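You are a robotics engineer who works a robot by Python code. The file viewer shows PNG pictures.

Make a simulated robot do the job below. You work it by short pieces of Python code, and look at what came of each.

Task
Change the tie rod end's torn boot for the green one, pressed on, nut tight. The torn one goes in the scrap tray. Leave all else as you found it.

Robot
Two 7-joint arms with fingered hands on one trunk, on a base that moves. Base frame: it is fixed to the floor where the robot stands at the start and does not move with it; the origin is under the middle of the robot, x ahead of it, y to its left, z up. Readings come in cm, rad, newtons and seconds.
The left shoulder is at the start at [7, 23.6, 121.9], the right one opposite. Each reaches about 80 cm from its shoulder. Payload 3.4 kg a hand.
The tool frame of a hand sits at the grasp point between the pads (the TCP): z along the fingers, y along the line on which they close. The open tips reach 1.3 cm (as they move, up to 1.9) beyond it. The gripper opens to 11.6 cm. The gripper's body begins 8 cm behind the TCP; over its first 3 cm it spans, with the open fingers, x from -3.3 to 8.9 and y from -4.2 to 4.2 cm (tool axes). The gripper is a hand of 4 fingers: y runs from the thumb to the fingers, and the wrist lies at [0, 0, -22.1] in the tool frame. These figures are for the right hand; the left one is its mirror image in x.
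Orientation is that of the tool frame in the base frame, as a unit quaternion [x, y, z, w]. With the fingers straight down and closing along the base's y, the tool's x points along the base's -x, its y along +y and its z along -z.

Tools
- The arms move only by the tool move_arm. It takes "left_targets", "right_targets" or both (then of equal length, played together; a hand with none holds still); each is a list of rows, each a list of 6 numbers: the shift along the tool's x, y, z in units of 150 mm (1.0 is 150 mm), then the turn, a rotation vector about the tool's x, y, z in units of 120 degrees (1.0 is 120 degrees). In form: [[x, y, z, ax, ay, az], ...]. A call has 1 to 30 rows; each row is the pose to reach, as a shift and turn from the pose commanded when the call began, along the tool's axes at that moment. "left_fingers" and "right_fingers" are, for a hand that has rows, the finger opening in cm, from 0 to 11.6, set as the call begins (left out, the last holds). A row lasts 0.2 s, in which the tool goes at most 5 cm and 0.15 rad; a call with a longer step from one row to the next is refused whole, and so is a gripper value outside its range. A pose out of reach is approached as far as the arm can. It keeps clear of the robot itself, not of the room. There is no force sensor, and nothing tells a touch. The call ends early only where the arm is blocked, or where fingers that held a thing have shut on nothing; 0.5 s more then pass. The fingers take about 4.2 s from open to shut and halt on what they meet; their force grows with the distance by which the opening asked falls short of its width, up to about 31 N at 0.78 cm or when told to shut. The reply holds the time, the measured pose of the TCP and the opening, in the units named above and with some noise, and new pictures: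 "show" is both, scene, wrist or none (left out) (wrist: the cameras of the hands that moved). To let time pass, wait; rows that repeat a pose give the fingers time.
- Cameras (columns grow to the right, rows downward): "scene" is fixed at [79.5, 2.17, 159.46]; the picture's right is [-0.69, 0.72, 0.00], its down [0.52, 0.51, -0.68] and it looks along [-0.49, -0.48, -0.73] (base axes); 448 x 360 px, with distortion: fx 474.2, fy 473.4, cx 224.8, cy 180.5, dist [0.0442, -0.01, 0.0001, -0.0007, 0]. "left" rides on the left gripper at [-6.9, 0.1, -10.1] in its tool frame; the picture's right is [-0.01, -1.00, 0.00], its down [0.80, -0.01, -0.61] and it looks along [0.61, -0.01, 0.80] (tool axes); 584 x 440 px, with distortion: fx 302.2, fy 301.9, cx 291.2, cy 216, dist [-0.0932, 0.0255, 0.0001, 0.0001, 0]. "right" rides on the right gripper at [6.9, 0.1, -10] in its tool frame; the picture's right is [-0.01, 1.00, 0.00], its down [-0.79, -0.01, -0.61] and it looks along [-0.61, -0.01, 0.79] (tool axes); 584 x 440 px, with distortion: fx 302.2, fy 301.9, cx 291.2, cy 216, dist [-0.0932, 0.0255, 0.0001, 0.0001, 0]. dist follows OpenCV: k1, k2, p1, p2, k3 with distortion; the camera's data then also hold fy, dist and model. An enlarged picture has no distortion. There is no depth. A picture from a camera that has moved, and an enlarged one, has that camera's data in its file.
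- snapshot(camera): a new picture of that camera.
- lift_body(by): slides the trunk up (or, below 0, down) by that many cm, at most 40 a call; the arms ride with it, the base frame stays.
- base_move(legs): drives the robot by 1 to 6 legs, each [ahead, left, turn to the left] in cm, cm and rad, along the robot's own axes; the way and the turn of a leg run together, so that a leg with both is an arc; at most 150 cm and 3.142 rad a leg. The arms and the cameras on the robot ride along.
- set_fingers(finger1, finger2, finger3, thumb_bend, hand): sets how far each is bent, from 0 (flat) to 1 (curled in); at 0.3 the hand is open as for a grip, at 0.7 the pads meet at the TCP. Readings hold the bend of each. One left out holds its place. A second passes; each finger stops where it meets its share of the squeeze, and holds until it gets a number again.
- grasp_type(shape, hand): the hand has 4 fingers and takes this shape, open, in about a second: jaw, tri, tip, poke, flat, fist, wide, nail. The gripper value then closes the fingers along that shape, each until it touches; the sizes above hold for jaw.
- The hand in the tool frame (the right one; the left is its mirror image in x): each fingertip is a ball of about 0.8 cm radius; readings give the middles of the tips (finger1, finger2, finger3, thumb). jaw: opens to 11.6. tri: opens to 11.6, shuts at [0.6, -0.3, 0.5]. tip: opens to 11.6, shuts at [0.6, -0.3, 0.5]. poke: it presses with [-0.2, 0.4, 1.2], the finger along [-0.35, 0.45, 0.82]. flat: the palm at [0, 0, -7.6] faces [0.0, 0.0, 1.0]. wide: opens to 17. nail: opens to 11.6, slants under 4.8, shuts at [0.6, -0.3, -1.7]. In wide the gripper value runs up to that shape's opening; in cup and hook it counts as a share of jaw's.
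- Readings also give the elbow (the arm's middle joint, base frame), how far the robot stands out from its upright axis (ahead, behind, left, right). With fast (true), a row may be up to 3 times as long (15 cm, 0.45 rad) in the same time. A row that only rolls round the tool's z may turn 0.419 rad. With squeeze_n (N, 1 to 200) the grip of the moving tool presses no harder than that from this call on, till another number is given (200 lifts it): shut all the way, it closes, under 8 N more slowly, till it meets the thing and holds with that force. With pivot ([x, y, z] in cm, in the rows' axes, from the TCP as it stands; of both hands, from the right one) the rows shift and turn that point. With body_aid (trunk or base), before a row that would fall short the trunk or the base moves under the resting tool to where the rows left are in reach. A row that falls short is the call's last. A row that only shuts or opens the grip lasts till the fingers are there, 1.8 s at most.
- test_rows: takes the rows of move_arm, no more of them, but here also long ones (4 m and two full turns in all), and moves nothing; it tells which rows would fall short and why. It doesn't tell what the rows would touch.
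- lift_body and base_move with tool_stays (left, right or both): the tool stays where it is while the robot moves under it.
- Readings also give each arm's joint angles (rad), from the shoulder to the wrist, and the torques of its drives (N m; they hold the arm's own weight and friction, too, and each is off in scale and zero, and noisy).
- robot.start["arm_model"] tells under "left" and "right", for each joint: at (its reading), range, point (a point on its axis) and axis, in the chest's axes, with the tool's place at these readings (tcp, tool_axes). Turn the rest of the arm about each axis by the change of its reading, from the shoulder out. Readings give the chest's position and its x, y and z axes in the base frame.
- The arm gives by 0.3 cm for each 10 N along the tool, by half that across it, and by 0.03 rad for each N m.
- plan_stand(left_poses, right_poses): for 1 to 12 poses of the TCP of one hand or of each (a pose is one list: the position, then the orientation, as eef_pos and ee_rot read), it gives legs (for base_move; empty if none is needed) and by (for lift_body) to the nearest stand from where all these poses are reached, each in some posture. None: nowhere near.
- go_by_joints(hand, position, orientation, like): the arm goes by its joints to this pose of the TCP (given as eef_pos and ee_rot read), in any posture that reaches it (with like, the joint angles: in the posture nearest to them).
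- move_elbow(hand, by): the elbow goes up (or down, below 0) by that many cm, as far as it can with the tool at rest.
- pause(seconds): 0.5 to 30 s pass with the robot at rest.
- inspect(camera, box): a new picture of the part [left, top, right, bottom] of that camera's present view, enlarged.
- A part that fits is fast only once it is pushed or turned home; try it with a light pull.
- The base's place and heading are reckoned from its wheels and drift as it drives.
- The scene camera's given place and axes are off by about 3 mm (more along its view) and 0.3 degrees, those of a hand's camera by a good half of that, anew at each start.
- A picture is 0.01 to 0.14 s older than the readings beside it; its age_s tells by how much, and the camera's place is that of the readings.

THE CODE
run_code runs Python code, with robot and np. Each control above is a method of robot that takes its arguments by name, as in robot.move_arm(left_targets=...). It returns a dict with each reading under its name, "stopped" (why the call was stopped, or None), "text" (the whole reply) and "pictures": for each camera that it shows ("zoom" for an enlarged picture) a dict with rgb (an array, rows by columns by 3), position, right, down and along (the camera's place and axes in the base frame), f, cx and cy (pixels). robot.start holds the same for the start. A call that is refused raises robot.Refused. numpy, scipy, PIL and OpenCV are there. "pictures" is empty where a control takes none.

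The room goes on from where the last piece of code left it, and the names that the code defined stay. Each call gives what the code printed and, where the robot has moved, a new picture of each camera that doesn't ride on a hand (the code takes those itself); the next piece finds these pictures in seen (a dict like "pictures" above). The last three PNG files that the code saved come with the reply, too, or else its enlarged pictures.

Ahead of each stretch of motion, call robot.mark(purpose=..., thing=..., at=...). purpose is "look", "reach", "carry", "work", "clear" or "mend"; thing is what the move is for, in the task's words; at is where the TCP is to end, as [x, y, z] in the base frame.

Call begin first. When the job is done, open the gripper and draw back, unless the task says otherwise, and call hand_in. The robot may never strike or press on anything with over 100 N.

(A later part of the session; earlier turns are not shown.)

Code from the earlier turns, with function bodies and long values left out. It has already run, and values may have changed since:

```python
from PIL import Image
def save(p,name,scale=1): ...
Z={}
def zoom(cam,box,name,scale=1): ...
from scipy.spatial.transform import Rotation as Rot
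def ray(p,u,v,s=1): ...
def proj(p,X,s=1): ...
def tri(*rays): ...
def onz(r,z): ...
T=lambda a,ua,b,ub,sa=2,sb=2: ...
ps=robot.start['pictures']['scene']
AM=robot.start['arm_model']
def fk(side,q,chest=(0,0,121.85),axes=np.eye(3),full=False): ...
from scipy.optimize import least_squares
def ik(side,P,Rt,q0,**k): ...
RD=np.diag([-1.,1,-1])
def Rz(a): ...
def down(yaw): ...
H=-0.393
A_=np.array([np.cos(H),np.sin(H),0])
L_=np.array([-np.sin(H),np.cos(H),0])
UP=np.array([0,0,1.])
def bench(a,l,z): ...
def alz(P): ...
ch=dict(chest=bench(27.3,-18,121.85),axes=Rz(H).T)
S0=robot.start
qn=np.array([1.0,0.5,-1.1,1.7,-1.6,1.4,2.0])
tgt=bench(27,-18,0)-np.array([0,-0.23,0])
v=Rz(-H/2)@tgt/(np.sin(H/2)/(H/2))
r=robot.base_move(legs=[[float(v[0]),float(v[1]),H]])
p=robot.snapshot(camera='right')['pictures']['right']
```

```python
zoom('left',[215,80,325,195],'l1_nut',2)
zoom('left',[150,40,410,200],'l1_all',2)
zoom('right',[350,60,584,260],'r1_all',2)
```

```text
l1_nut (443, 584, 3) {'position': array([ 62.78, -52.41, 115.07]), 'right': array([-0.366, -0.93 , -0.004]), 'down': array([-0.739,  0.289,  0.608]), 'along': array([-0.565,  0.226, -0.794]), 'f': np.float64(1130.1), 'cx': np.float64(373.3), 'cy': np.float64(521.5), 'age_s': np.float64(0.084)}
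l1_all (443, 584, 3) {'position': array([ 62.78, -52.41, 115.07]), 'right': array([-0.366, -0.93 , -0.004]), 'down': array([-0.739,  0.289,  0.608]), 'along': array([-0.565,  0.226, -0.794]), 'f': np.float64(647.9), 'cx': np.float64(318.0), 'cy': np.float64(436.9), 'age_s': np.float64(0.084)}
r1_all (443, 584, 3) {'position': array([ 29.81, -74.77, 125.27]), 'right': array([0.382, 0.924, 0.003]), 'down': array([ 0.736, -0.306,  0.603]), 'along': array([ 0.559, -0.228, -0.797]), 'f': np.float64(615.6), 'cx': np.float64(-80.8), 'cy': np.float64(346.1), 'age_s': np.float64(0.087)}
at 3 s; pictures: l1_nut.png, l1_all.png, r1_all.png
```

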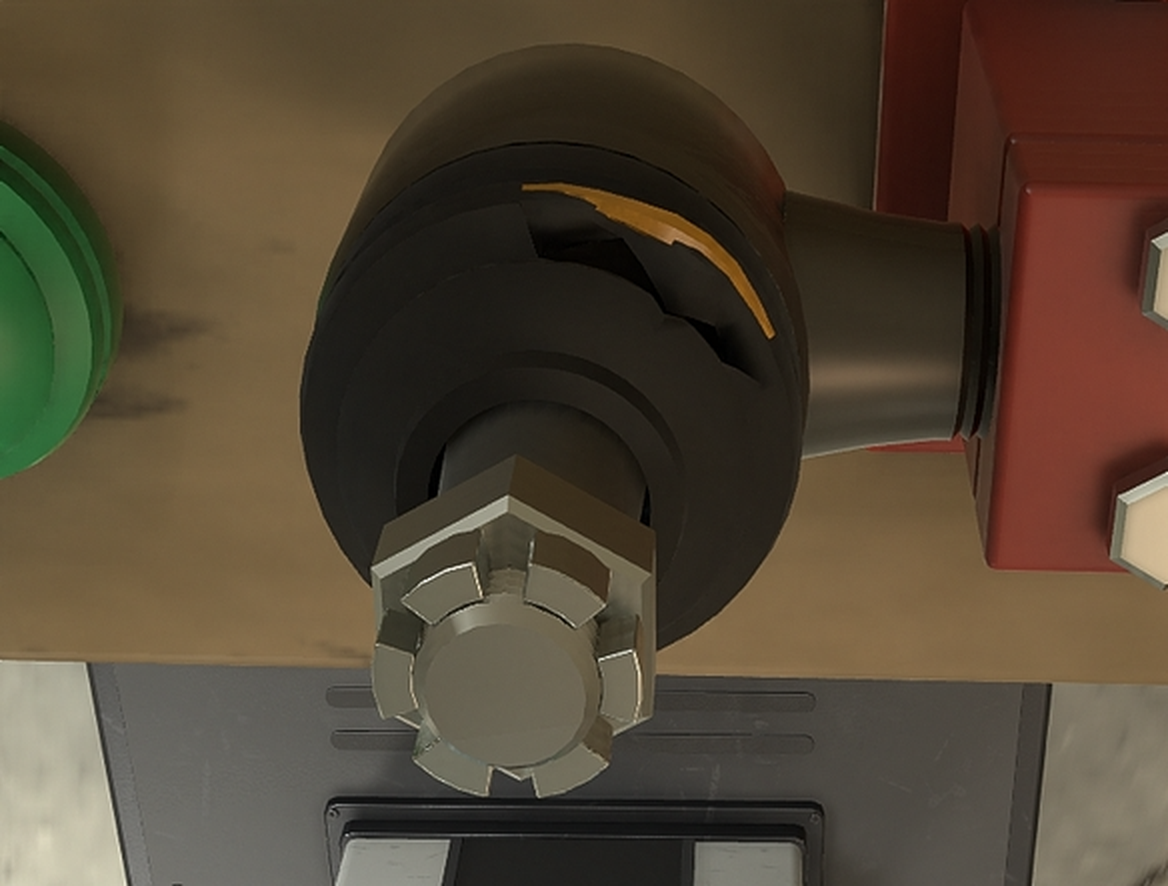

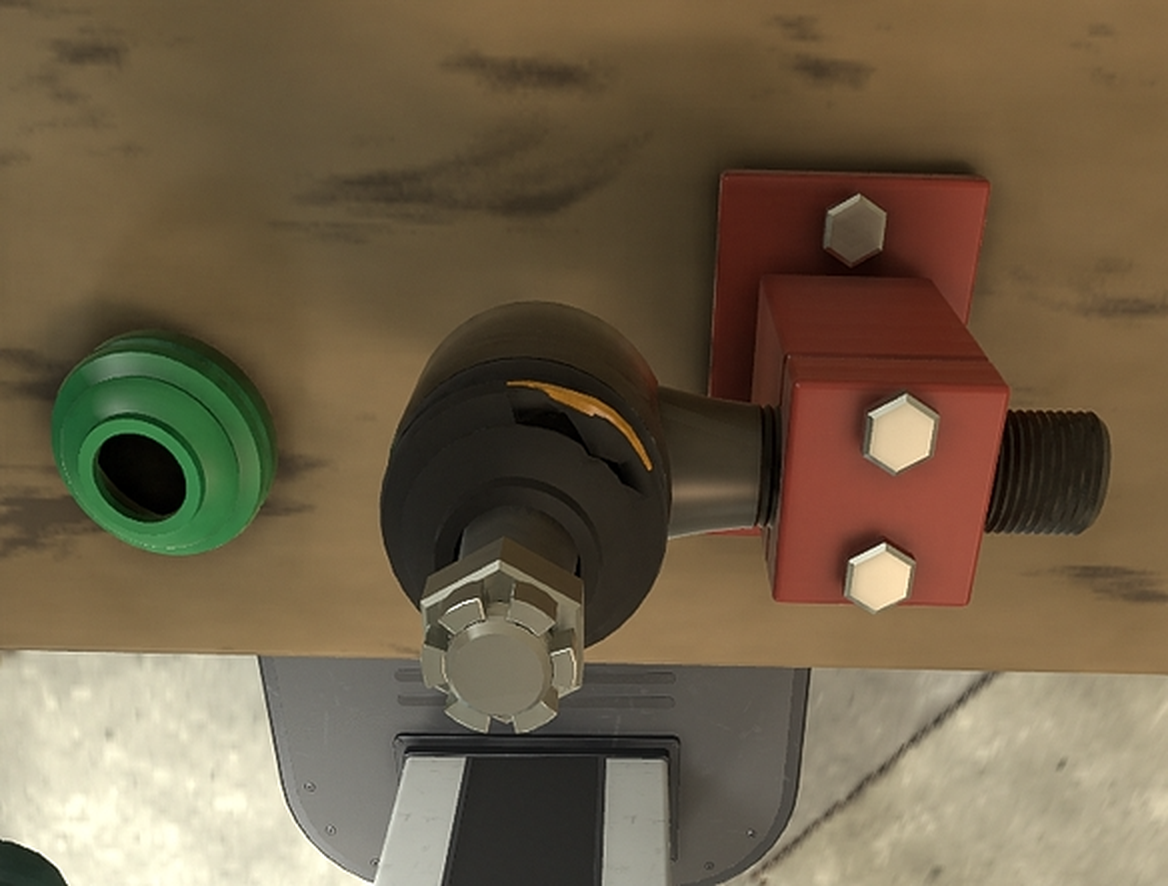

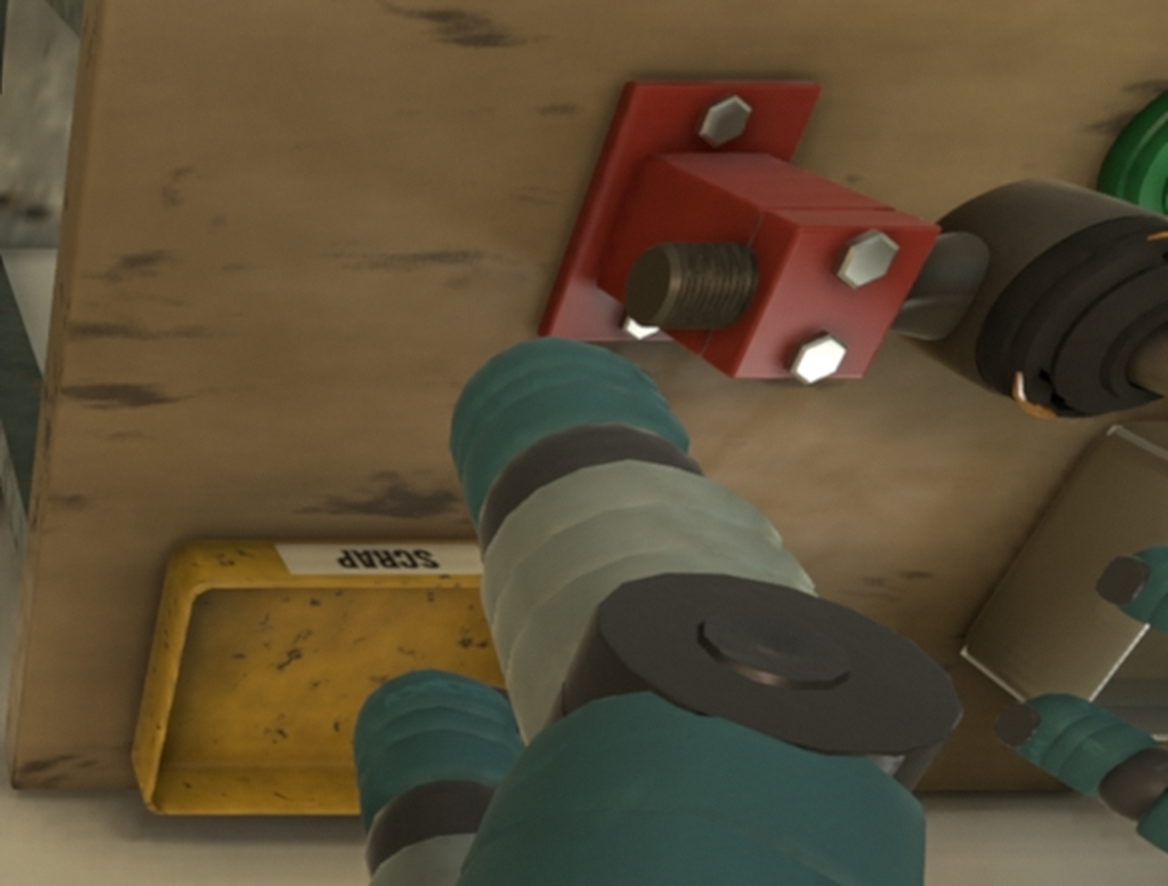

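```python
OBS=[] # (picture name, view id, point, u, v, scale)
VIEW={} # view id -> (camera, old frame?)
def add(pic,view,cam,old,pts,s=2):
    VIEW[view]=(cam,old)
    for k,(u,v) in pts.items(): OBS.append((pic,view,k,u,v,s))
add('s_tie','s','scene',1,dict(stud=(377,213),bn=(414,168),bf=(280,210),pf=(264,469)))
add('s_green','s','scene',1,dict(green=(412,305),un=(510,562),uf=(294,644)))
add('s_tray','s','scene',1,dict(t1=(352,447),t2=(272,99)))
add('r_nut','r0','right',1,dict(stud=(527,741),bn=(98,132),bf=(54,303)))
add('r_tie','r0','right',1,dict(pn=(503,188),t1=(374,703)))
add('r_green','r0','right',1,dict(green=(567,543)))
add('r_oth','r0','right',1,dict(un=(663,533),uf=(614,594)))
add('l1_nut','l1','left',0,dict(stud=(505,696)))
add('l1_all','l1','left',0,dict(bn=(881,581),bf=(901,436),pf=(855,232),green=(141,477)))
add('r1_all','r1','right',0,dict(bn=(869,260),bf=(820,359),pn=(726,121),t2=(194,589)))
def corr(p,d,D=None,n=None):
    M=np.array([p['right'],p['down'],p['along']],float).T
    U,_,V=np.linalg.svd(M); M=U@V
    o=np.array(p['position'],float)+M@d[:3]; M=M@Rot.from_rotvec(d[3:]).as_matrix()
    if n is not None: o=o+n[:3]; M=Rot.from_rotvec(n[3:]).as_matrix()@M
    if D is not None:
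        c=np.array([18.7,-25.9,0]); o=Rz(D[2])@(o-c)+c+np.r_[D[:2],0]; M=Rz(D[2])@M
    q=dict(p); q.update(position=o,right=M[:,0],down=M[:,1],along=M[:,2]); return q
def BA(verbose=True,vn=0.06):
    names=sorted({o[2] for o in OBS}); views=list(VIEW); cams=['scene','left','right']
    X0=[tri(*[ray(Z[o[0]],o[3],o[4],o[5]) for o in OBS if o[2]==n])[0] for n in names]
    def un(x):
        return {c:x[6*i:6*i+6] for i,c in enumerate(cams)},x[18:21],{v:x[21+6*i:27+6*i] for i,v in enumerate(views)},dict(zip(names,x[21+6*len(views):].reshape(-1,3)))
    sig=np.r_[[.3,.3,.5,.005,.005,.005],[.17,.17,.25,.003,.003,.003]*2,[.4,.4,.006],[vn,vn,vn,.0015,.0015,.0015]*len(views)]
    def f(x):
        C,D,N,X=un(x); res=[]
        for pic,v,k,u,w,s in OBS:
            cam,old=VIEW[v]; q=corr(Z[pic],C[cam],D if old else None,N[v])
            res+=list((proj(q,X[k],s)[0]-[u,w])/(1.5 if k[0]!='t' else 5))
        return np.r_[res,x[:len(sig)]/sig]
    s=least_squares(f,np.r_[np.zeros(len(sig)),np.ravel(X0)])
    C,D,N,X=un(s.x); sd=un(np.sqrt(np.diag(np.linalg.inv(s.jac.T@s.jac))))
    if verbose:
        print('cost',s.cost,'max res',np.abs(s.fun[:2*len(OBS)]).max()); print('D',D)
        for c in cams: print(c,C[c][:3],C[c][3:]*1000,'sd',sd[0][c][:3])
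        for v in views: print(v,N[v][:3],N[v][3:]*1000)
        for n in names: print(n,X[n],sd[3][n])
    return C,D,N,X
CC,DD,NN,XX=BA()
```

```text
cost 5.640296043102415 max res 0.8124781078701441
D [-0.109  0.439 -0.001]
scene [-0.223 -0.245 -0.141] [ 4.795 -1.739  0.409] sd [0.207 0.232 0.383]
left [0.042 0.021 0.165] [-0.096 -0.049 -1.591] sd [0.145 0.145 0.172]
right [0.14  0.047 0.127] [-0.458 -0.826  0.034] sd [0.145 0.147 0.17 ]
s [ 0.002 -0.01   0.008] [-0.4    0.214  0.08 ]
r0 [-0.005  0.02  -0.006] [-0.192  0.093  0.227]
l1 [-0.009 -0.002 -0.006] [ 0.243 -0.071  0.308]
r1 [ 0.012 -0.008  0.004] [-0.048 -0.201 -0.36 ]
bf [ 53.459 -53.852  91.316] [0.16  0.154 0.218]
bn [ 50.831 -52.775  91.332] [0.16  0.154 0.217]
green [ 56.569 -37.293  85.008] [0.175 0.187 0.246]
pf [ 55.188 -54.524  83.35 ] [0.172 0.166 0.275]
pn [ 49.195 -52.109  83.217] [0.174 0.163 0.26 ]
stud [ 54.774 -47.033  97.997] [0.157 0.156 0.189]
t1 [ 64.133 -57.773  85.509] [0.214 0.223 0.321]
t2 [ 58.46  -71.67   85.327] [0.221 0.228 0.334]
uf [ 63.542 -29.742  94.346] [0.184 0.21  0.216]
un [ 60.944 -28.661  94.33 ] [0.183 0.212 0.215]
at 3 s; pictures: none, as the robot has not moved
```

```python
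PV={o[0]:o[1] for o in OBS}
def cp(pic,view=None):
    v=view or PV[pic]; cam,old=VIEW[v]; return corr(Z[pic],CC[cam],DD if old else None,NN[v])
ST=XX['stud'].copy()
hexobs=[('l1_nut',0,0,(516,456)),('l1_nut',0,1,(509,496)),('l1_nut',1,0,(384,523)),('l1_nut',1,1,(371,570)),('l1_nut',-1,0,(655,530)),('l1_nut',-1,1,(655,578)),
('r_nut',3,0,(584,554)),('r_nut',3,1,(573,601)),('r_nut',4,0,(465,564)),('r_nut',4,1,(452,612)),('r_nut',2,0,(662,622)),('r_nut',2,1,(655,671))]
def f(x):
    return np.concatenate([proj(cp(p),[x[0]+x[2]*np.cos(x[3]+k*np.pi/3),x[1]+x[2]*np.sin(x[3]+k*np.pi/3),x[4+t]],2)[0]-uv for p,k,t,uv in hexobs])
s=least_squares(f,[ST[0],ST[1],1.38,H,96,97]); print('hex',s.x,np.abs(s.fun).max())
def circ(obs,x0,fixxy=None):
    def f(x):
        c=x[:2] if fixxy is None else np.array(fixxy)
        return [np.linalg.norm(onz(ray(cp(p) if isinstance(p,str) else p,u,v,2),x[3])[:2]-c)-x[2] for p,l in obs for u,v in l]
    s=least_squares(f,x0); return s.x,round(np.abs(s.fun).max(),3)
print('boot bottom',circ([('l1_nut',[(553,141),(410,186),(700,195),(345,270),(775,280)]),('r_nut',[(580,212),(470,239),(700,246),(770,305),(415,290)]),('s_tie',[(420,534),(330,507),(510,503),(555,445)])],[54.8,-47,2.6,90]))
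print('boot top hole',circ([('l1_nut',[(540,402),(462,428),(610,425),(430,490),(649,500)]),('r_nut',[(570,458),(500,483),(635,490),(483,525),(655,540)]),('s_tie',[(405,379),(355,352),(455,350)])],[54.8,-47,1.1,93.5]))
print('green bottom',circ([('r_green',[(575,175),(440,203),(700,213),(355,270),(775,300)])],[56.5,-37.3,2.6,82],XX['green'][:2]))
print('green bottom2',circ([('r_green',[(575,175),(440,203),(700,213),(355,270),(775,300)]),('l1_all',[(160,330),(240,367),(275,430)])],[56.5,-37.3,2.6,82]))
print('green ring1',circ([('r_green',[(575,215),(440,247),(700,253),(355,315),(775,335)])],[56.5,-37.3,2.6,82],XX['green'][:2]))
print('green ring2',circ([('r_green',[(575,262),(440,292),(700,297),(355,360),(775,380)])],[56.5,-37.3,2.6,82],XX['green'][:2]))
print('green ring3',circ([('r_green',[(575,320),(440,358),(700,363),(385,410),(762,450)])],[56.5,-37.3,2.6,82],XX['green'][:2]))
print('green hole',circ([('r_green',[(570,455),(462,540),(673,540),(567,631)])],[56.5,-37.3,1.1,85],XX['green'][:2]))
```

```text
hex [ 54.768 -47.036   1.394  -0.397  96.208  97.074] 2.8952291160156847
boot bottom (array([ 54.785, -47.06 ,   2.584,  91.21 ]), np.float64(0.029))
boot top hole (array([ 54.793, -47.046,   1.058,  94.214]), np.float64(0.03))
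green bottom (array([  56.5  , -143.669,    2.518,   81.981]), np.float64(0.008))
green bottom2 (array([ 56.583, -37.281,   2.508,  81.935]), np.float64(0.01))
green ring1 (array([   56.5  , -1632.828,     2.473,    82.721]), np.float64(0.018))
green ring2 (array([56.5  , 69.077,  2.415, 83.494]), np.float64(0.051))
green ring3 (array([56.5  , 69.087,  2.089, 84.1  ]), np.float64(0.024))
green hole (array([  56.5  , 1592.79 ,    1.079,   85.029]), np.float64(0.012))
at 3 s; pictures: none, as the robot has not moved
```

```python
robot.mark(purpose='reach',thing='nut',at=[54.8,-47.0,97.2])
r=robot.grasp_type(shape='tri',hand='left'); print(r['text']); last=r
p=robot.snapshot(camera='left')['pictures']['left']; save(p,'l.png',1.5); print(p['position'],p['along'])
```

```text
clock: 3.5
left_eef_pos: [56.23, -49.51, 104.97]
left_ee_rot: [0.19, 0.982, 0.001, 0.0]
left_width: 11.55
left_shape: tri
left_bend: [0.3, 0.3, 0.3, 0.3]
left_fingertips: [[-1.9, 6.58, 0.48], [1.89, 6.56, 0.53], [1.86, -6.64, 0.53], [-1.86, -6.56, 0.54]]
left_joint angles: [1.485, 0.002, -1.309, 1.386, -1.707, 1.812, -0.213]
left_joint torques: [12.32, -1.23, 5.37, 0.35, 0.05, -0.02, -0.05]
left_elbow: [58.31, -19.71, 120.54]
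right_eef_pos: [35.94, -77.16, 115.35]
right_ee_rot: [0.19, 0.982, 0.001, 0.0]
right_width: 11.57
right_shape: jaw
right_bend: [0.3, 0.3, 0.3, 0.3]
right_fingertips: [[1.92, 6.65, 0.53], [-1.94, 6.61, 0.57], [-1.91, -6.65, 0.52], [1.92, -6.6, 0.5]]
right_joint angles: [0.33, 2.105, -0.115, 1.993, -1.009, 1.581, 1.874]
right_joint torques: [4.86, 8.38, 5.08, -3.22, -0.05, 0.03, 0.07]
right_elbow: [5.75, -72.21, 135.6]
trunk travel left (down, up): [-72.6, 21.4]
robot x, y, heading: [18.73, -25.9, -0.384]
stands out: [53.2, 26.3, 29.3, 54.8]
chest position: [18.82, -26.41, 121.95]
chest axes: [[0.927, -0.3751, -0.0021], [0.3751, 0.927, 0.0016], [0.0014, -0.0023, 1.0]]
[ 62.57 -52.1  115.06] [-0.566  0.225 -0.793]
at 4 s; pictures: scene, l.png
```

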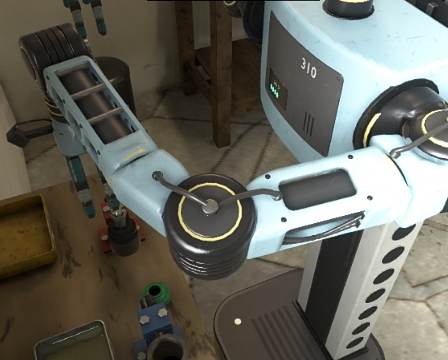

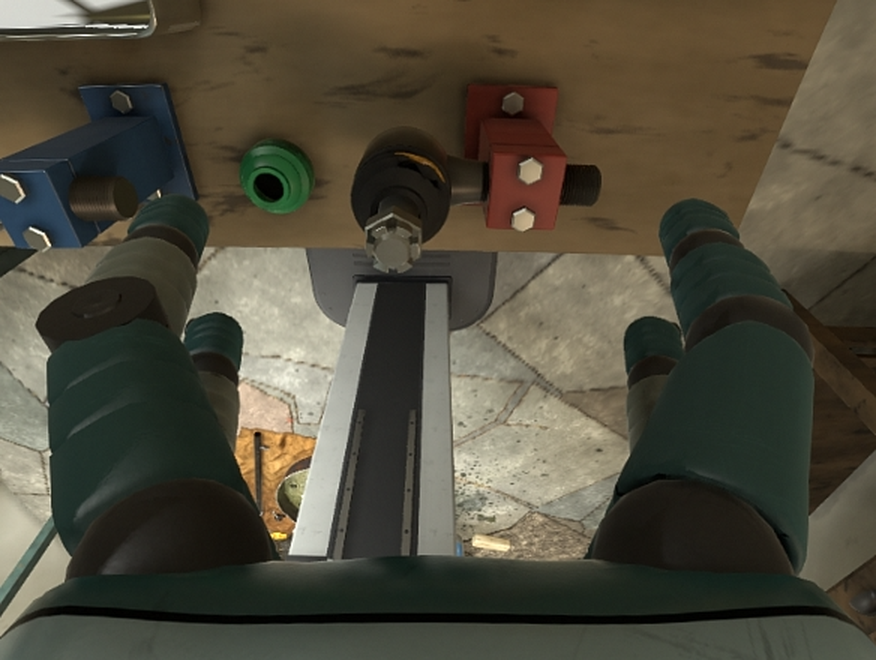

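```python
import time
for i in range(4):
    p=robot.snapshot(camera='left')['pictures']['left']; print(p['position'],p['along'],p['right'],p['age_s'])
    time.sleep(0.1)
zoom('left',[150,40,410,200],'l2_all',2)
zoom('right',[520,190,584,260],'r2_f',2)
zoom('scene',[50,130,150,230],'s2_f',2)
```

```text
[ 62.57 -52.1  115.06] [-0.566  0.225 -0.793] [-0.365 -0.931 -0.003] 0.08
[ 62.57 -52.1  115.06] [-0.566  0.225 -0.793] [-0.365 -0.931 -0.003] 0.08
[ 62.57 -52.1  115.06] [-0.566  0.225 -0.793] [-0.365 -0.931 -0.003] 0.08
[ 62.57 -52.1  115.06] [-0.566  0.225 -0.793] [-0.365 -0.931 -0.003] 0.08
l2_all (443, 584, 3) {'position': array([ 62.57, -52.1 , 115.06]), 'right': array([-0.365, -0.931, -0.003]), 'down': array([-0.739,  0.288,  0.609]), 'along': array([-0.566,  0.225, -0.793]), 'f': np.float64(647.9), 'cx': np.float64(318.0), 'cy': np.float64(436.9), 'age_s': np.float64(0.08)}
r2_f (443, 584, 3) {'position': array([ 29.67, -74.7 , 125.32]), 'right': array([0.384, 0.924, 0.002]), 'down': array([ 0.735, -0.306,  0.606]), 'along': array([ 0.56 , -0.231, -0.796]), 'f': np.float64(1772.9), 'cx': np.float64(-1330.4), 'cy': np.float64(164.5), 'age_s': np.float64(0.083)}
s2_f (358, 448, 3) {'position': array([ 79.5 ,   2.17, 159.46]), 'right': array([-0.694,  0.72 ,  0.   ]), 'down': array([ 0.525,  0.506, -0.685]), 'along': array([-0.493, -0.475, -0.729]), 'f': np.float64(1699.4), 'cx': np.float64(668.9), 'cy': np.float64(180.9), 'age_s': np.float64(0.074)}
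at 4 s; pictures: l2_all.png, r2_f.png, s2_f.png
```

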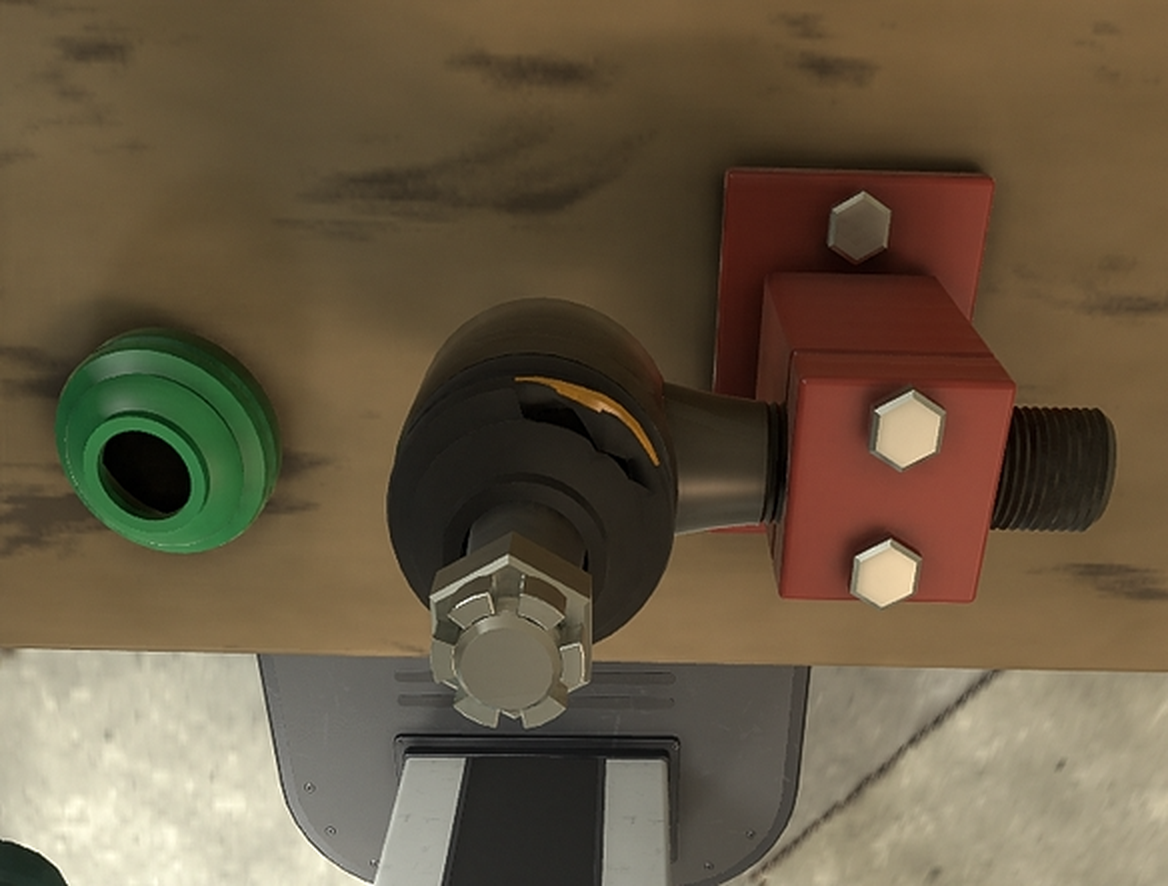

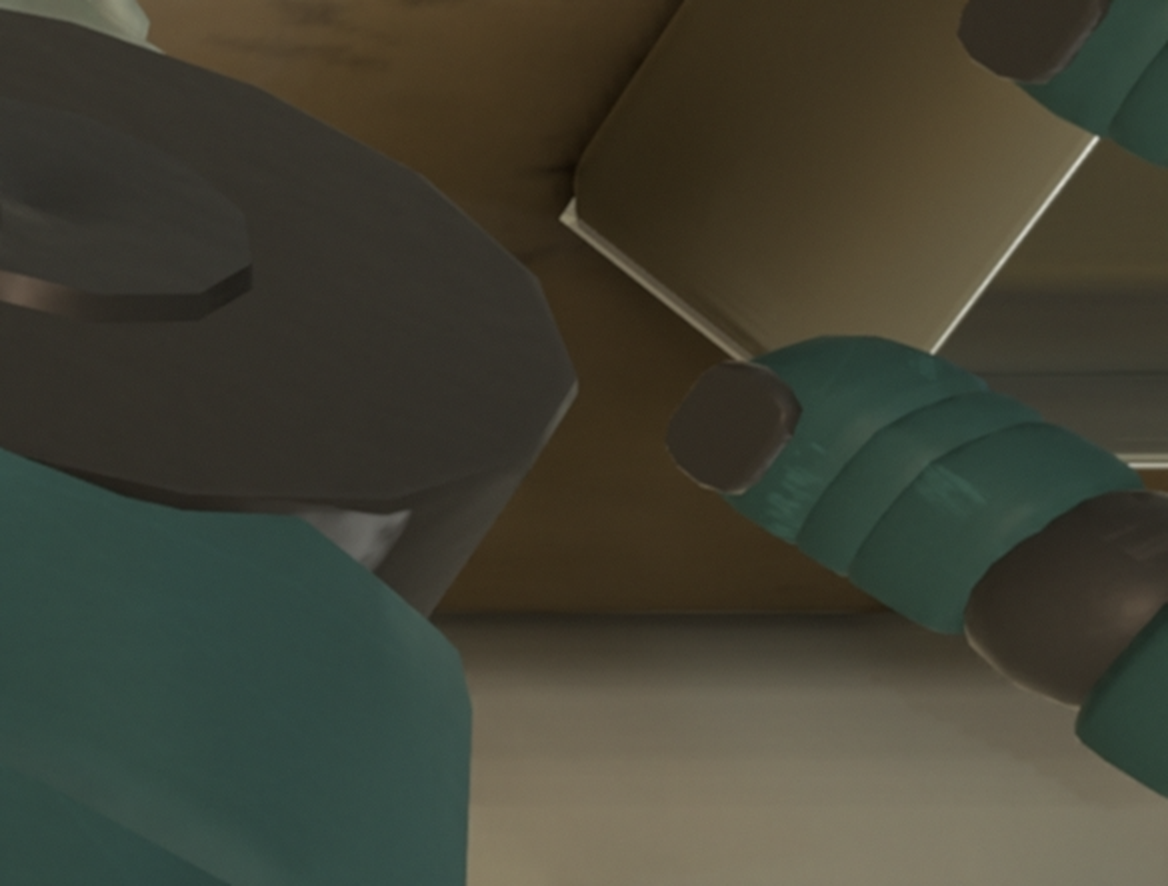

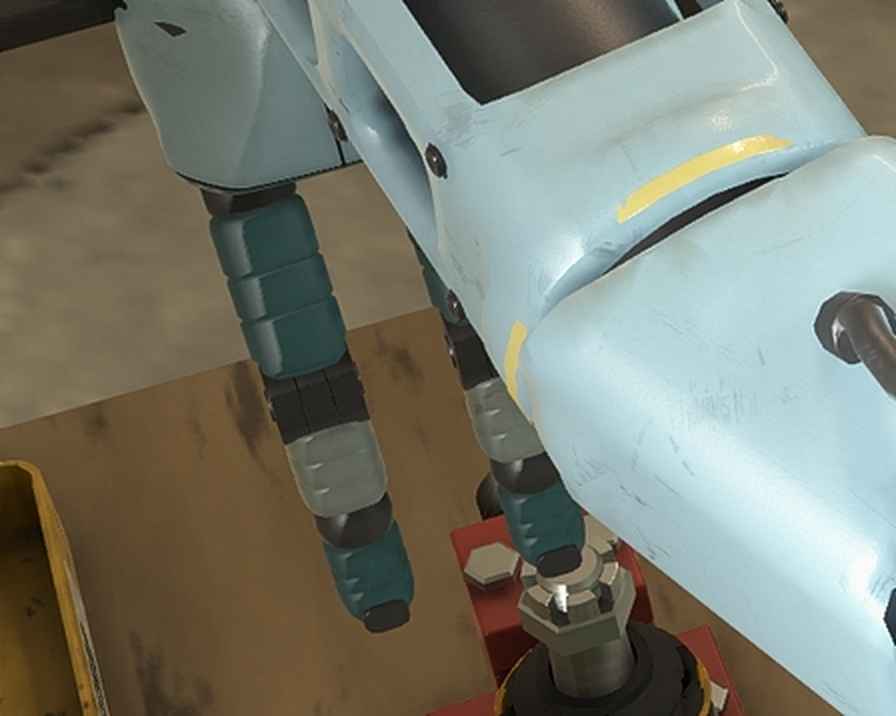

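```python
add('l2_all','l2','left',0,dict(bn=(887,577),bf=(907,432.5),pf=(859.5,229),green=(145.5,474),stud=(508,671)))
CMD={'left':[np.array([56.17,-49.53,104.95]),down(-0.384)],'right':[np.array([35.98,-77.2,115.3]),down(-0.384)]}
LOG=[]
U=2*np.pi/3
def rows_of(side,poses):
    P0,R0=CMD[side]; rows=[]; prev=np.zeros(3)
    for P,R in poses:
        w=Rot.from_matrix(R0.T@R).as_rotvec(); n=np.linalg.norm(w)
        if n>1e-6: w=min([w*(1+k*2*np.pi/n) for k in(-1,0,1)],key=lambda c:np.linalg.norm(c-prev))
        prev=w; rows.append([float(x) for x in np.r_[R0.T@(P-P0)/15,w/U]])
    return rows
def meas(r,side): return np.array(r[side+'_eef_pos'],float),Rot.from_quat(r[side+'_ee_rot']).as_matrix()
def report(r,side):
    P,R=meas(r,side); Pc,Rc=CMD[side]
    e=P-Pc; w=Rot.from_matrix(R@Rc.T).as_rotvec(); LOG.append((side,Pc.copy(),Rc.copy(),{k:v for k,v in r.items() if k!='pictures'}))
    print(f"t={r['clock']} {side} stopped={r['stopped']} pos={P} err={e} rot err={w} width={r[side+'_width']}")
    print('   q',r[side+'_joint angles'],'tau',r[side+'_joint torques'],'chest z',r['chest position'][2]); print('   tips',r[side+'_fingertips'],'bend',r[side+'_bend'])
    extra=[l for l in r['text'].split('\n') if l.split(':')[0] not in r]
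    if extra: print('   ',extra)
def run(side,poses,fingers=None,**k):
    global last
    a={side+'_targets':rows_of(side,poses)}
    if fingers is not None: a[side+'_fingers']=fingers
    r=robot.move_arm(**a,**k); CMD[side]=[np.array(poses[-1][0],float),poses[-1][1]]; last=r; report(r,side); return r
def test(side,poses,**k):
    print(robot.test_rows(**{side+'_targets':rows_of(side,poses)},**k)['text'])
def ease(n,ramp=2):
    v=np.array([min(1,(i+1)/(ramp+1),(n-i)/(ramp+1)) for i in range(n)]); return np.cumsum(v)/v.sum()
def line(A,B,dp=2.5,da=0.14,ramp=2,n=None):
    w=Rot.from_matrix(A[1].T@B[1]).as_rotvec(); d=np.array(B[0])-A[0]
    m=n or 1
    while True:
        s=ease(m,ramp); ds=np.diff(np.r_[0,s]).max()
        if ds*np.linalg.norm(d)<=dp and ds*np.linalg.norm(w)<=da: break
        m+=1
    return [(A[0]+d*t,A[1]@Rot.from_rotvec(w*t).as_matrix()) for t in s]
def at(point,R,off): return (np.array(point,float)-R@np.array(off,float),R)
def mark(purpose,thing,P): robot.mark(purpose=purpose,thing=thing,at=[round(float(x),1) for x in P])
PIN=np.array([-1.88,0,0.5])
yaw0=-0.397-U
B=at([54.75,-46.98,100.6],down(yaw0),PIN)
path=line(CMD['left'],B); print(len(path)); test('left',path)
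mark('reach','nut',at([54.75,-46.98,96.7],down(yaw0),PIN)[0])
r=run('left',path,fingers=4.0,show='wrist')
save(r['pictures']['left'],'l.png',1.5); Z['l3']=r['pictures']['left']
zoom('left',[190,60,400,260],'l3_nut',2)
```

```text
18
every row is in reach
left fingertips at the last pose, as now bent (base frame): [[58.6, -52.1, 100.7], [61.7, -49.8, 100.7], [53.7, -39.3, 100.7], [50.7, -41.6, 100.7]]
t=8.3 left stopped=None pos=[ 56.17 -45.6  101.18] err=[-0.076  0.242  0.08 ] rot err=[0.002 0.001 0.002] width=3.9
   q [1.506, 0.173, -1.452, 1.595, -1.635, 1.681, -2.26] tau [12.26, -0.03, 5.56, 0.45, 0.15, 0.04, 0.06] chest z 121.73
   tips [[-1.91, 2.81, 0.51], [1.88, 2.71, 0.49], [1.92, -2.8, 0.52], [-1.95, -2.8, 0.54]] bend [0.56, 0.56, 0.56, 0.56]
l3_nut (443, 584, 3) {'position': array([ 50.82, -49.92, 111.33]), 'right': array([-0.615,  0.788,  0.   ]), 'down': array([0.626, 0.488, 0.609]), 'along': array([ 0.48 ,  0.374, -0.793]), 'f': np.float64(648.2), 'cx': np.float64(283.3), 'cy': np.float64(346.9), 'age_s': np.float64(0.081)}
at 8 s; pictures: scene, l.png, l3_nut.png
```

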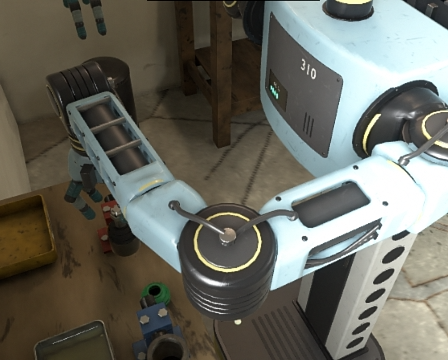

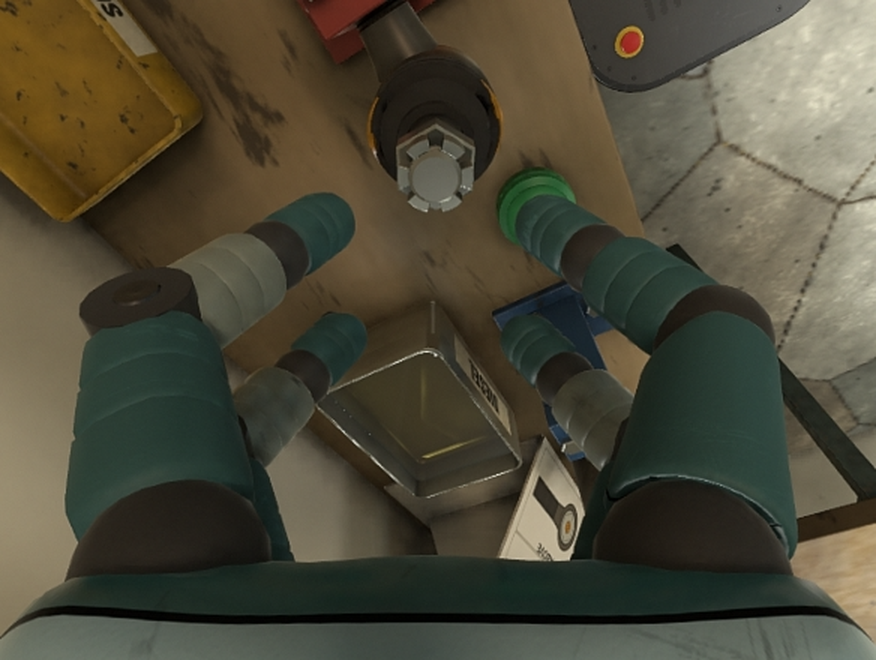

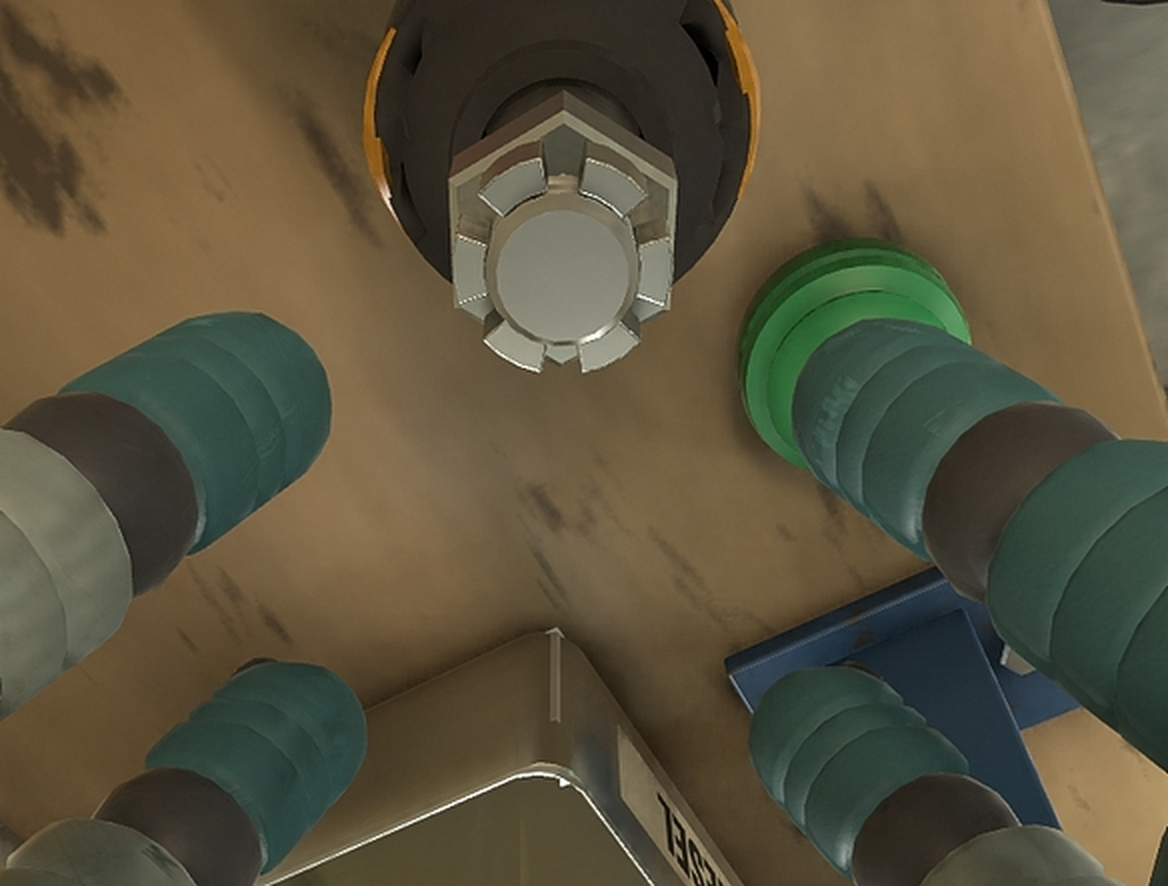

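```python
p=zoom('left',[310,280,410,380],'l3_card',1)
Image.fromarray(p['rgb']).rotate(180).resize((1168,886),Image.LANCZOS).save('l3_card.png')
from PIL import ImageDraw
def toolcam(p,side):
    q=dict(p)
    o,M=MOUNT[side]; q.update(position=o,right=M[:,0],down=M[:,1],along=M[:,2]); return q
# mount from readings (averaged)
def mount(prs):
    os_=[];Ms=[]
    for p,(P,R) in prs:
        os_.append(R.T@(p['position']-P)); Ms.append(R.T@np.array([p['right'],p['down'],p['along']]).T)
    print(np.array(os_)); U_,_,V=np.linalg.svd(np.mean(Ms,0)); return np.mean(os_,0),U_@V
ml=mount([(Z['l0'],meas(robot.start,'left')),(Z['l3'],meas(last,'left')),(Z['l2_all'],(np.array([56.23,-49.51,104.97]),Rot.from_quat([0.19,0.982,0.001,0]).as_matrix()))])
mr=mount([(Z['r0'],meas(robot.start,'right')),(Z['r2_f'],(np.array([35.94,-77.16,115.35]),Rot.from_quat([0.19,0.982,0.001,0]).as_matrix()))])
print(ml,mr)
MOUNT={'left':(np.array([-6.9,0.1,-10.1]),ml[1]),'right':(np.array([6.9,0.1,-10.0]),mr[1])}
def overlay(p,pts,name,s=2,curves=()):
    im=Image.fromarray(p['rgb']).resize((int(p['rgb'].shape[1]*s),int(p['rgb'].shape[0]*s)),Image.LANCZOS); d=ImageDraw.Draw(im)
    if len(pts):
        for u,v in proj(p,np.array(pts),s): d.line([u-5,v,u+5,v],fill='red'); d.line([u,v-5,u,v+5],fill='red')
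    for c in curves: d.line([tuple(x) for x in proj(p,c,s)],fill='yellow')
    im.save(name)
def ring(c,r,n=UP):
    n=np.array(n,float)/np.linalg.norm(n); a=np.cross(n,[1,0.1,0]); a/=np.linalg.norm(a); b=np.cross(n,a); t=np.linspace(0,2*np.pi,61)
    return np.array(c)+r*(np.outer(np.cos(t),a)+np.outer(np.sin(t),b))
q=toolcam(Z['l3_nut'],'left'); tips=np.array(last['left_fingertips'])
overlay(q,tips,'ov.png',curves=[ring(t,0.8,t-q['position']) for t in tips])
print('stud in tool', [onz(ray(q,562,272,2),z) for z in (3.0,3.1,3.2)])
print('stud world',onz(ray(Z['l3_nut'],562,272,2),98.0))
```

```text
l3_card (443, 584, 3) {'position': array([ 50.82, -49.92, 111.33]), 'right': array([-0.615,  0.788,  0.   ]), 'down': array([0.626, 0.488, 0.609]), 'along': array([ 0.48 ,  0.374, -0.793]), 'f': np.float64(1256.6), 'cx': np.float64(-4.4), 'cy': np.float64(-267.7), 'age_s': np.float64(0.081)}
[[ -6.95    0.08  -10.154]
 [ -6.867   0.17  -10.155]
 [ -6.845  -0.018 -10.093]]
[[  6.77   -0.02  -10.02 ]
 [  6.739  -0.037  -9.968]]
(array([ -6.887,   0.077, -10.134]), array([[-0.01 ,  0.794,  0.608],
       [-1.   , -0.008, -0.006],
       [ 0.   , -0.608,  0.794]])) (array([ 6.754, -0.028, -9.994]), array([[-0.011, -0.796, -0.606],
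       [ 1.   , -0.008, -0.007],
       [ 0.001, -0.606,  0.796]]))
stud in tool [array([-2.293,  0.111,  3.   ]), array([-2.258,  0.111,  3.1  ]), array([-2.222,  0.111,  3.2  ])]
stud world [ 54.564 -47.065  98.   ]
at 8 s; pictures: l3_card.png, ov.png
```

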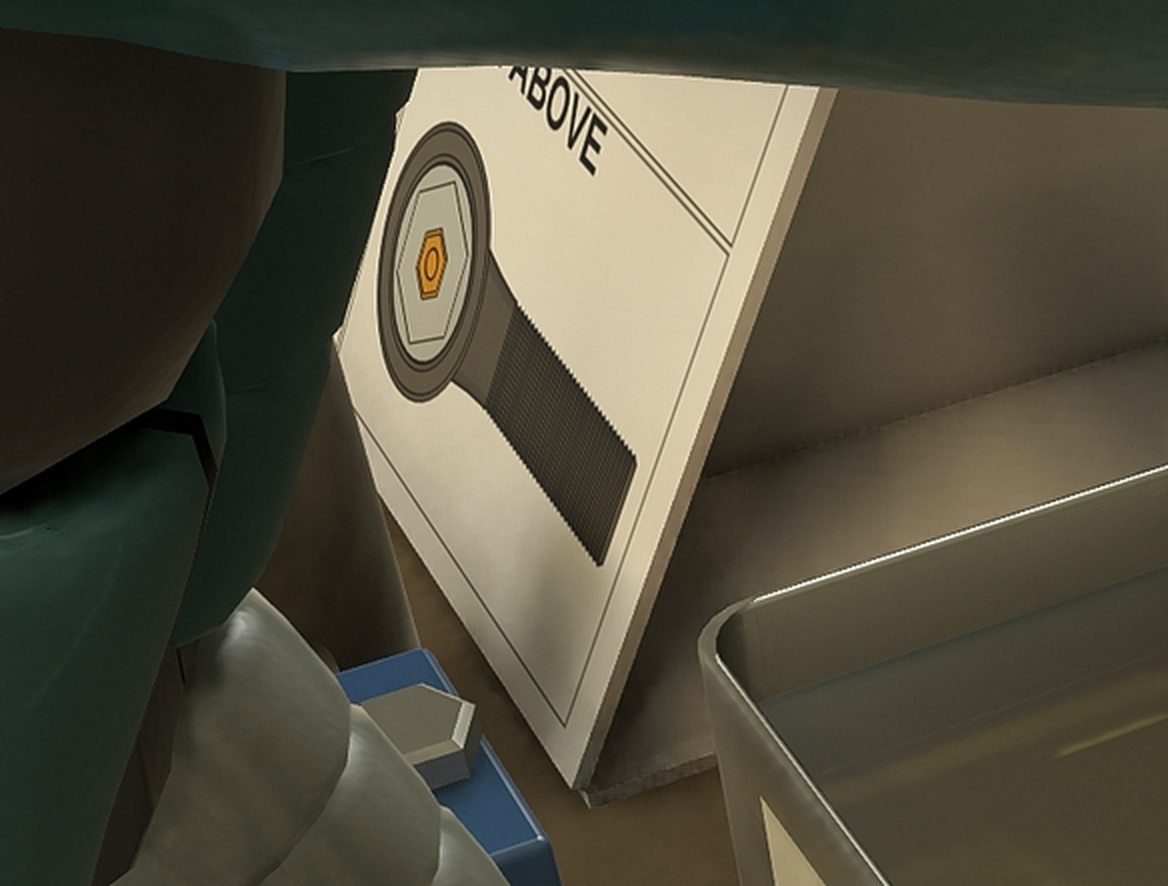

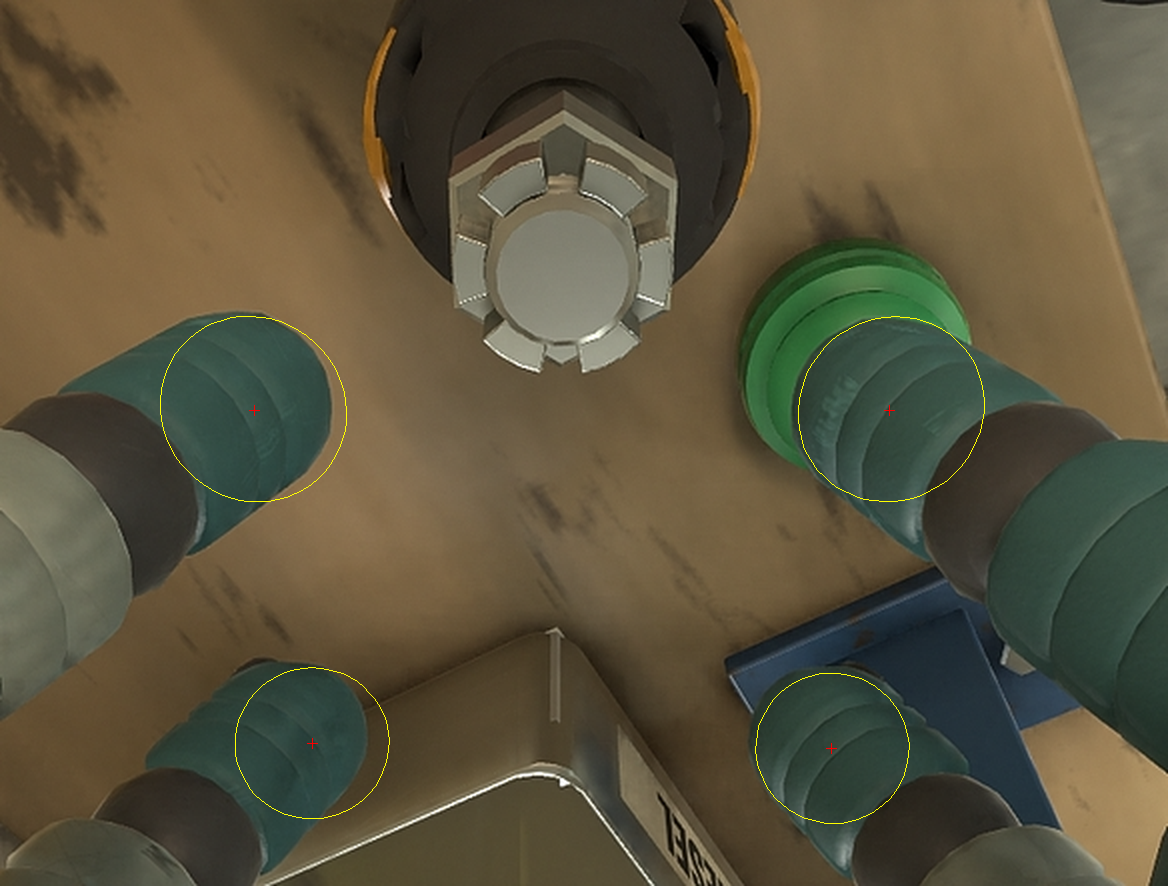

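```python
MOUNT['left']=(np.array([-6.88,0.0,-10.1]),ml[1])
def fithex(p,side,obs,top=None):
    q=toolcam(p,side)
    # x: centre x,y, z of stud top level, angle ; t=0 bottom of flats, 1 top of flats
    def f(x):
        r=[proj(q,[x[0]+1.39*np.cos(x[3]+k*np.pi/3),x[1]+1.39*np.sin(x[3]+k*np.pi/3),x[2]+(1.79,0.92)[t]],2)[0]-uv for k,t,uv in obs]
        if top is not None: r.append(proj(q,x[:3],2)[0]-top)
        return np.concatenate(r)
    s=least_squares(f,[-1.9,0,1,np.pi]); return s.x,np.abs(s.fun).max()
print(fithex(Z['l3_nut'],'left',[(0,0,(564,89)),(0,1,(564,110)),(-1,0,(455,155)),(-1,1,(449,179)),(1,0,(671,157)),(1,1,(677,180))],(562,272)))
add('l3_nut','l3','left',0,dict(stud=(562,272)))
zoom('left',[0,0,300,160],'l3_b',2)
```

```text
(array([-2.16 ,  0.006,  3.265,  3.14 ]), np.float64(1.8956120223494395))
l3_b (443, 584, 3) {'position': array([ 50.82, -49.92, 111.33]), 'right': array([-0.615,  0.788,  0.   ]), 'down': array([0.626, 0.488, 0.609]), 'along': array([ 0.48 ,  0.374, -0.793]), 'f': np.float64(538.7), 'cx': np.float64(567.5), 'cy': np.float64(440.9), 'age_s': np.float64(0.081)}
at 8 s; pictures: l3_b.png
```

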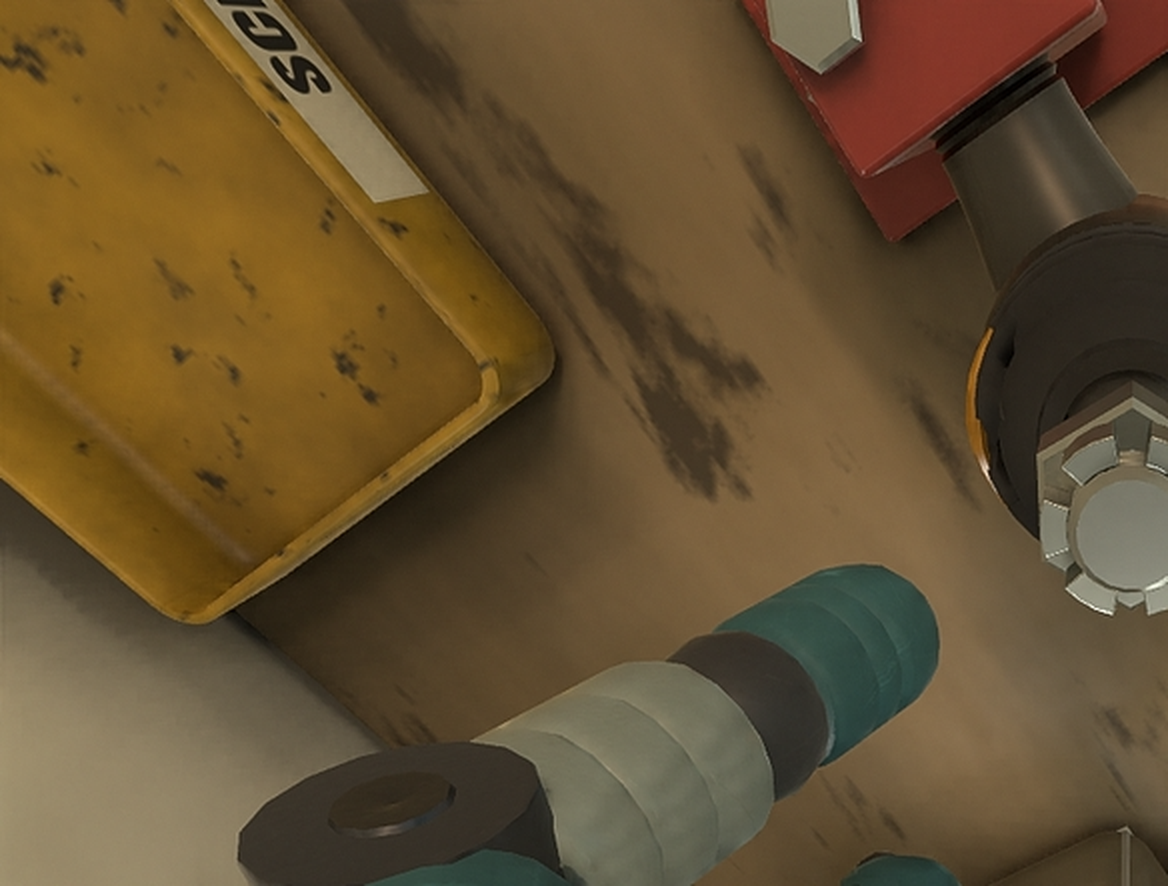

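```python
ST=np.array([54.77,-47.04,98.0]); PIN=np.array([-1.9,0,0.5])
CMD['left'][0]=ST-CMD['left'][1]@np.array([-2.16,0,3.26]); print(CMD['left'][0])
NUT=ST-[0,0,1.33]
B=at(NUT,down(yaw0),PIN)
r=run('left',line(CMD['left'],B,dp=1.3),fingers=3.4,show='wrist')
NB=[235,135,345,235]
zoom('left',NB,'l4_nut',2)
zoom('scene',[60,160,160,260],'s4',2)
```

```text
[ 56.489 -45.732 101.26 ]
t=9.9 left stopped=None pos=[ 55.91 -45.87  97.15] err=[-0.372  0.02  -0.02 ] rot err=[0.003 0.003 0.003] width=3.28
   q [1.445, 0.166, -1.511, 1.587, -1.695, 1.613, -2.262] tau [11.37, -0.23, 5.66, 0.61, 0.04, -0.09, 0.01] chest z 121.73
   tips [[-1.92, 2.48, 0.54], [1.97, 2.35, 0.47], [1.96, -2.47, 0.47], [-1.9, -2.51, 0.51]] bend [0.59, 0.59, 0.59, 0.59]
l4_nut (443, 584, 3) {'position': array([ 50.59, -50.26, 107.16]), 'right': array([-0.614,  0.789,  0.004]), 'down': array([0.627, 0.486, 0.609]), 'along': array([ 0.478,  0.377, -0.793]), 'f': np.float64(1324.5), 'cx': np.float64(297.2), 'cy': np.float64(359.0), 'age_s': np.float64(0.074)}
s4 (358, 448, 3) {'position': array([ 79.5 ,   2.17, 159.46]), 'right': array([-0.694,  0.72 ,  0.   ]), 'down': array([ 0.525,  0.506, -0.685]), 'along': array([-0.493, -0.475, -0.729]), 'f': np.float64(1699.4), 'cx': np.float64(633.4), 'cy': np.float64(73.4), 'age_s': np.float64(0.068)}
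at 10 s; pictures: scene, l4_nut.png, s4.png
```

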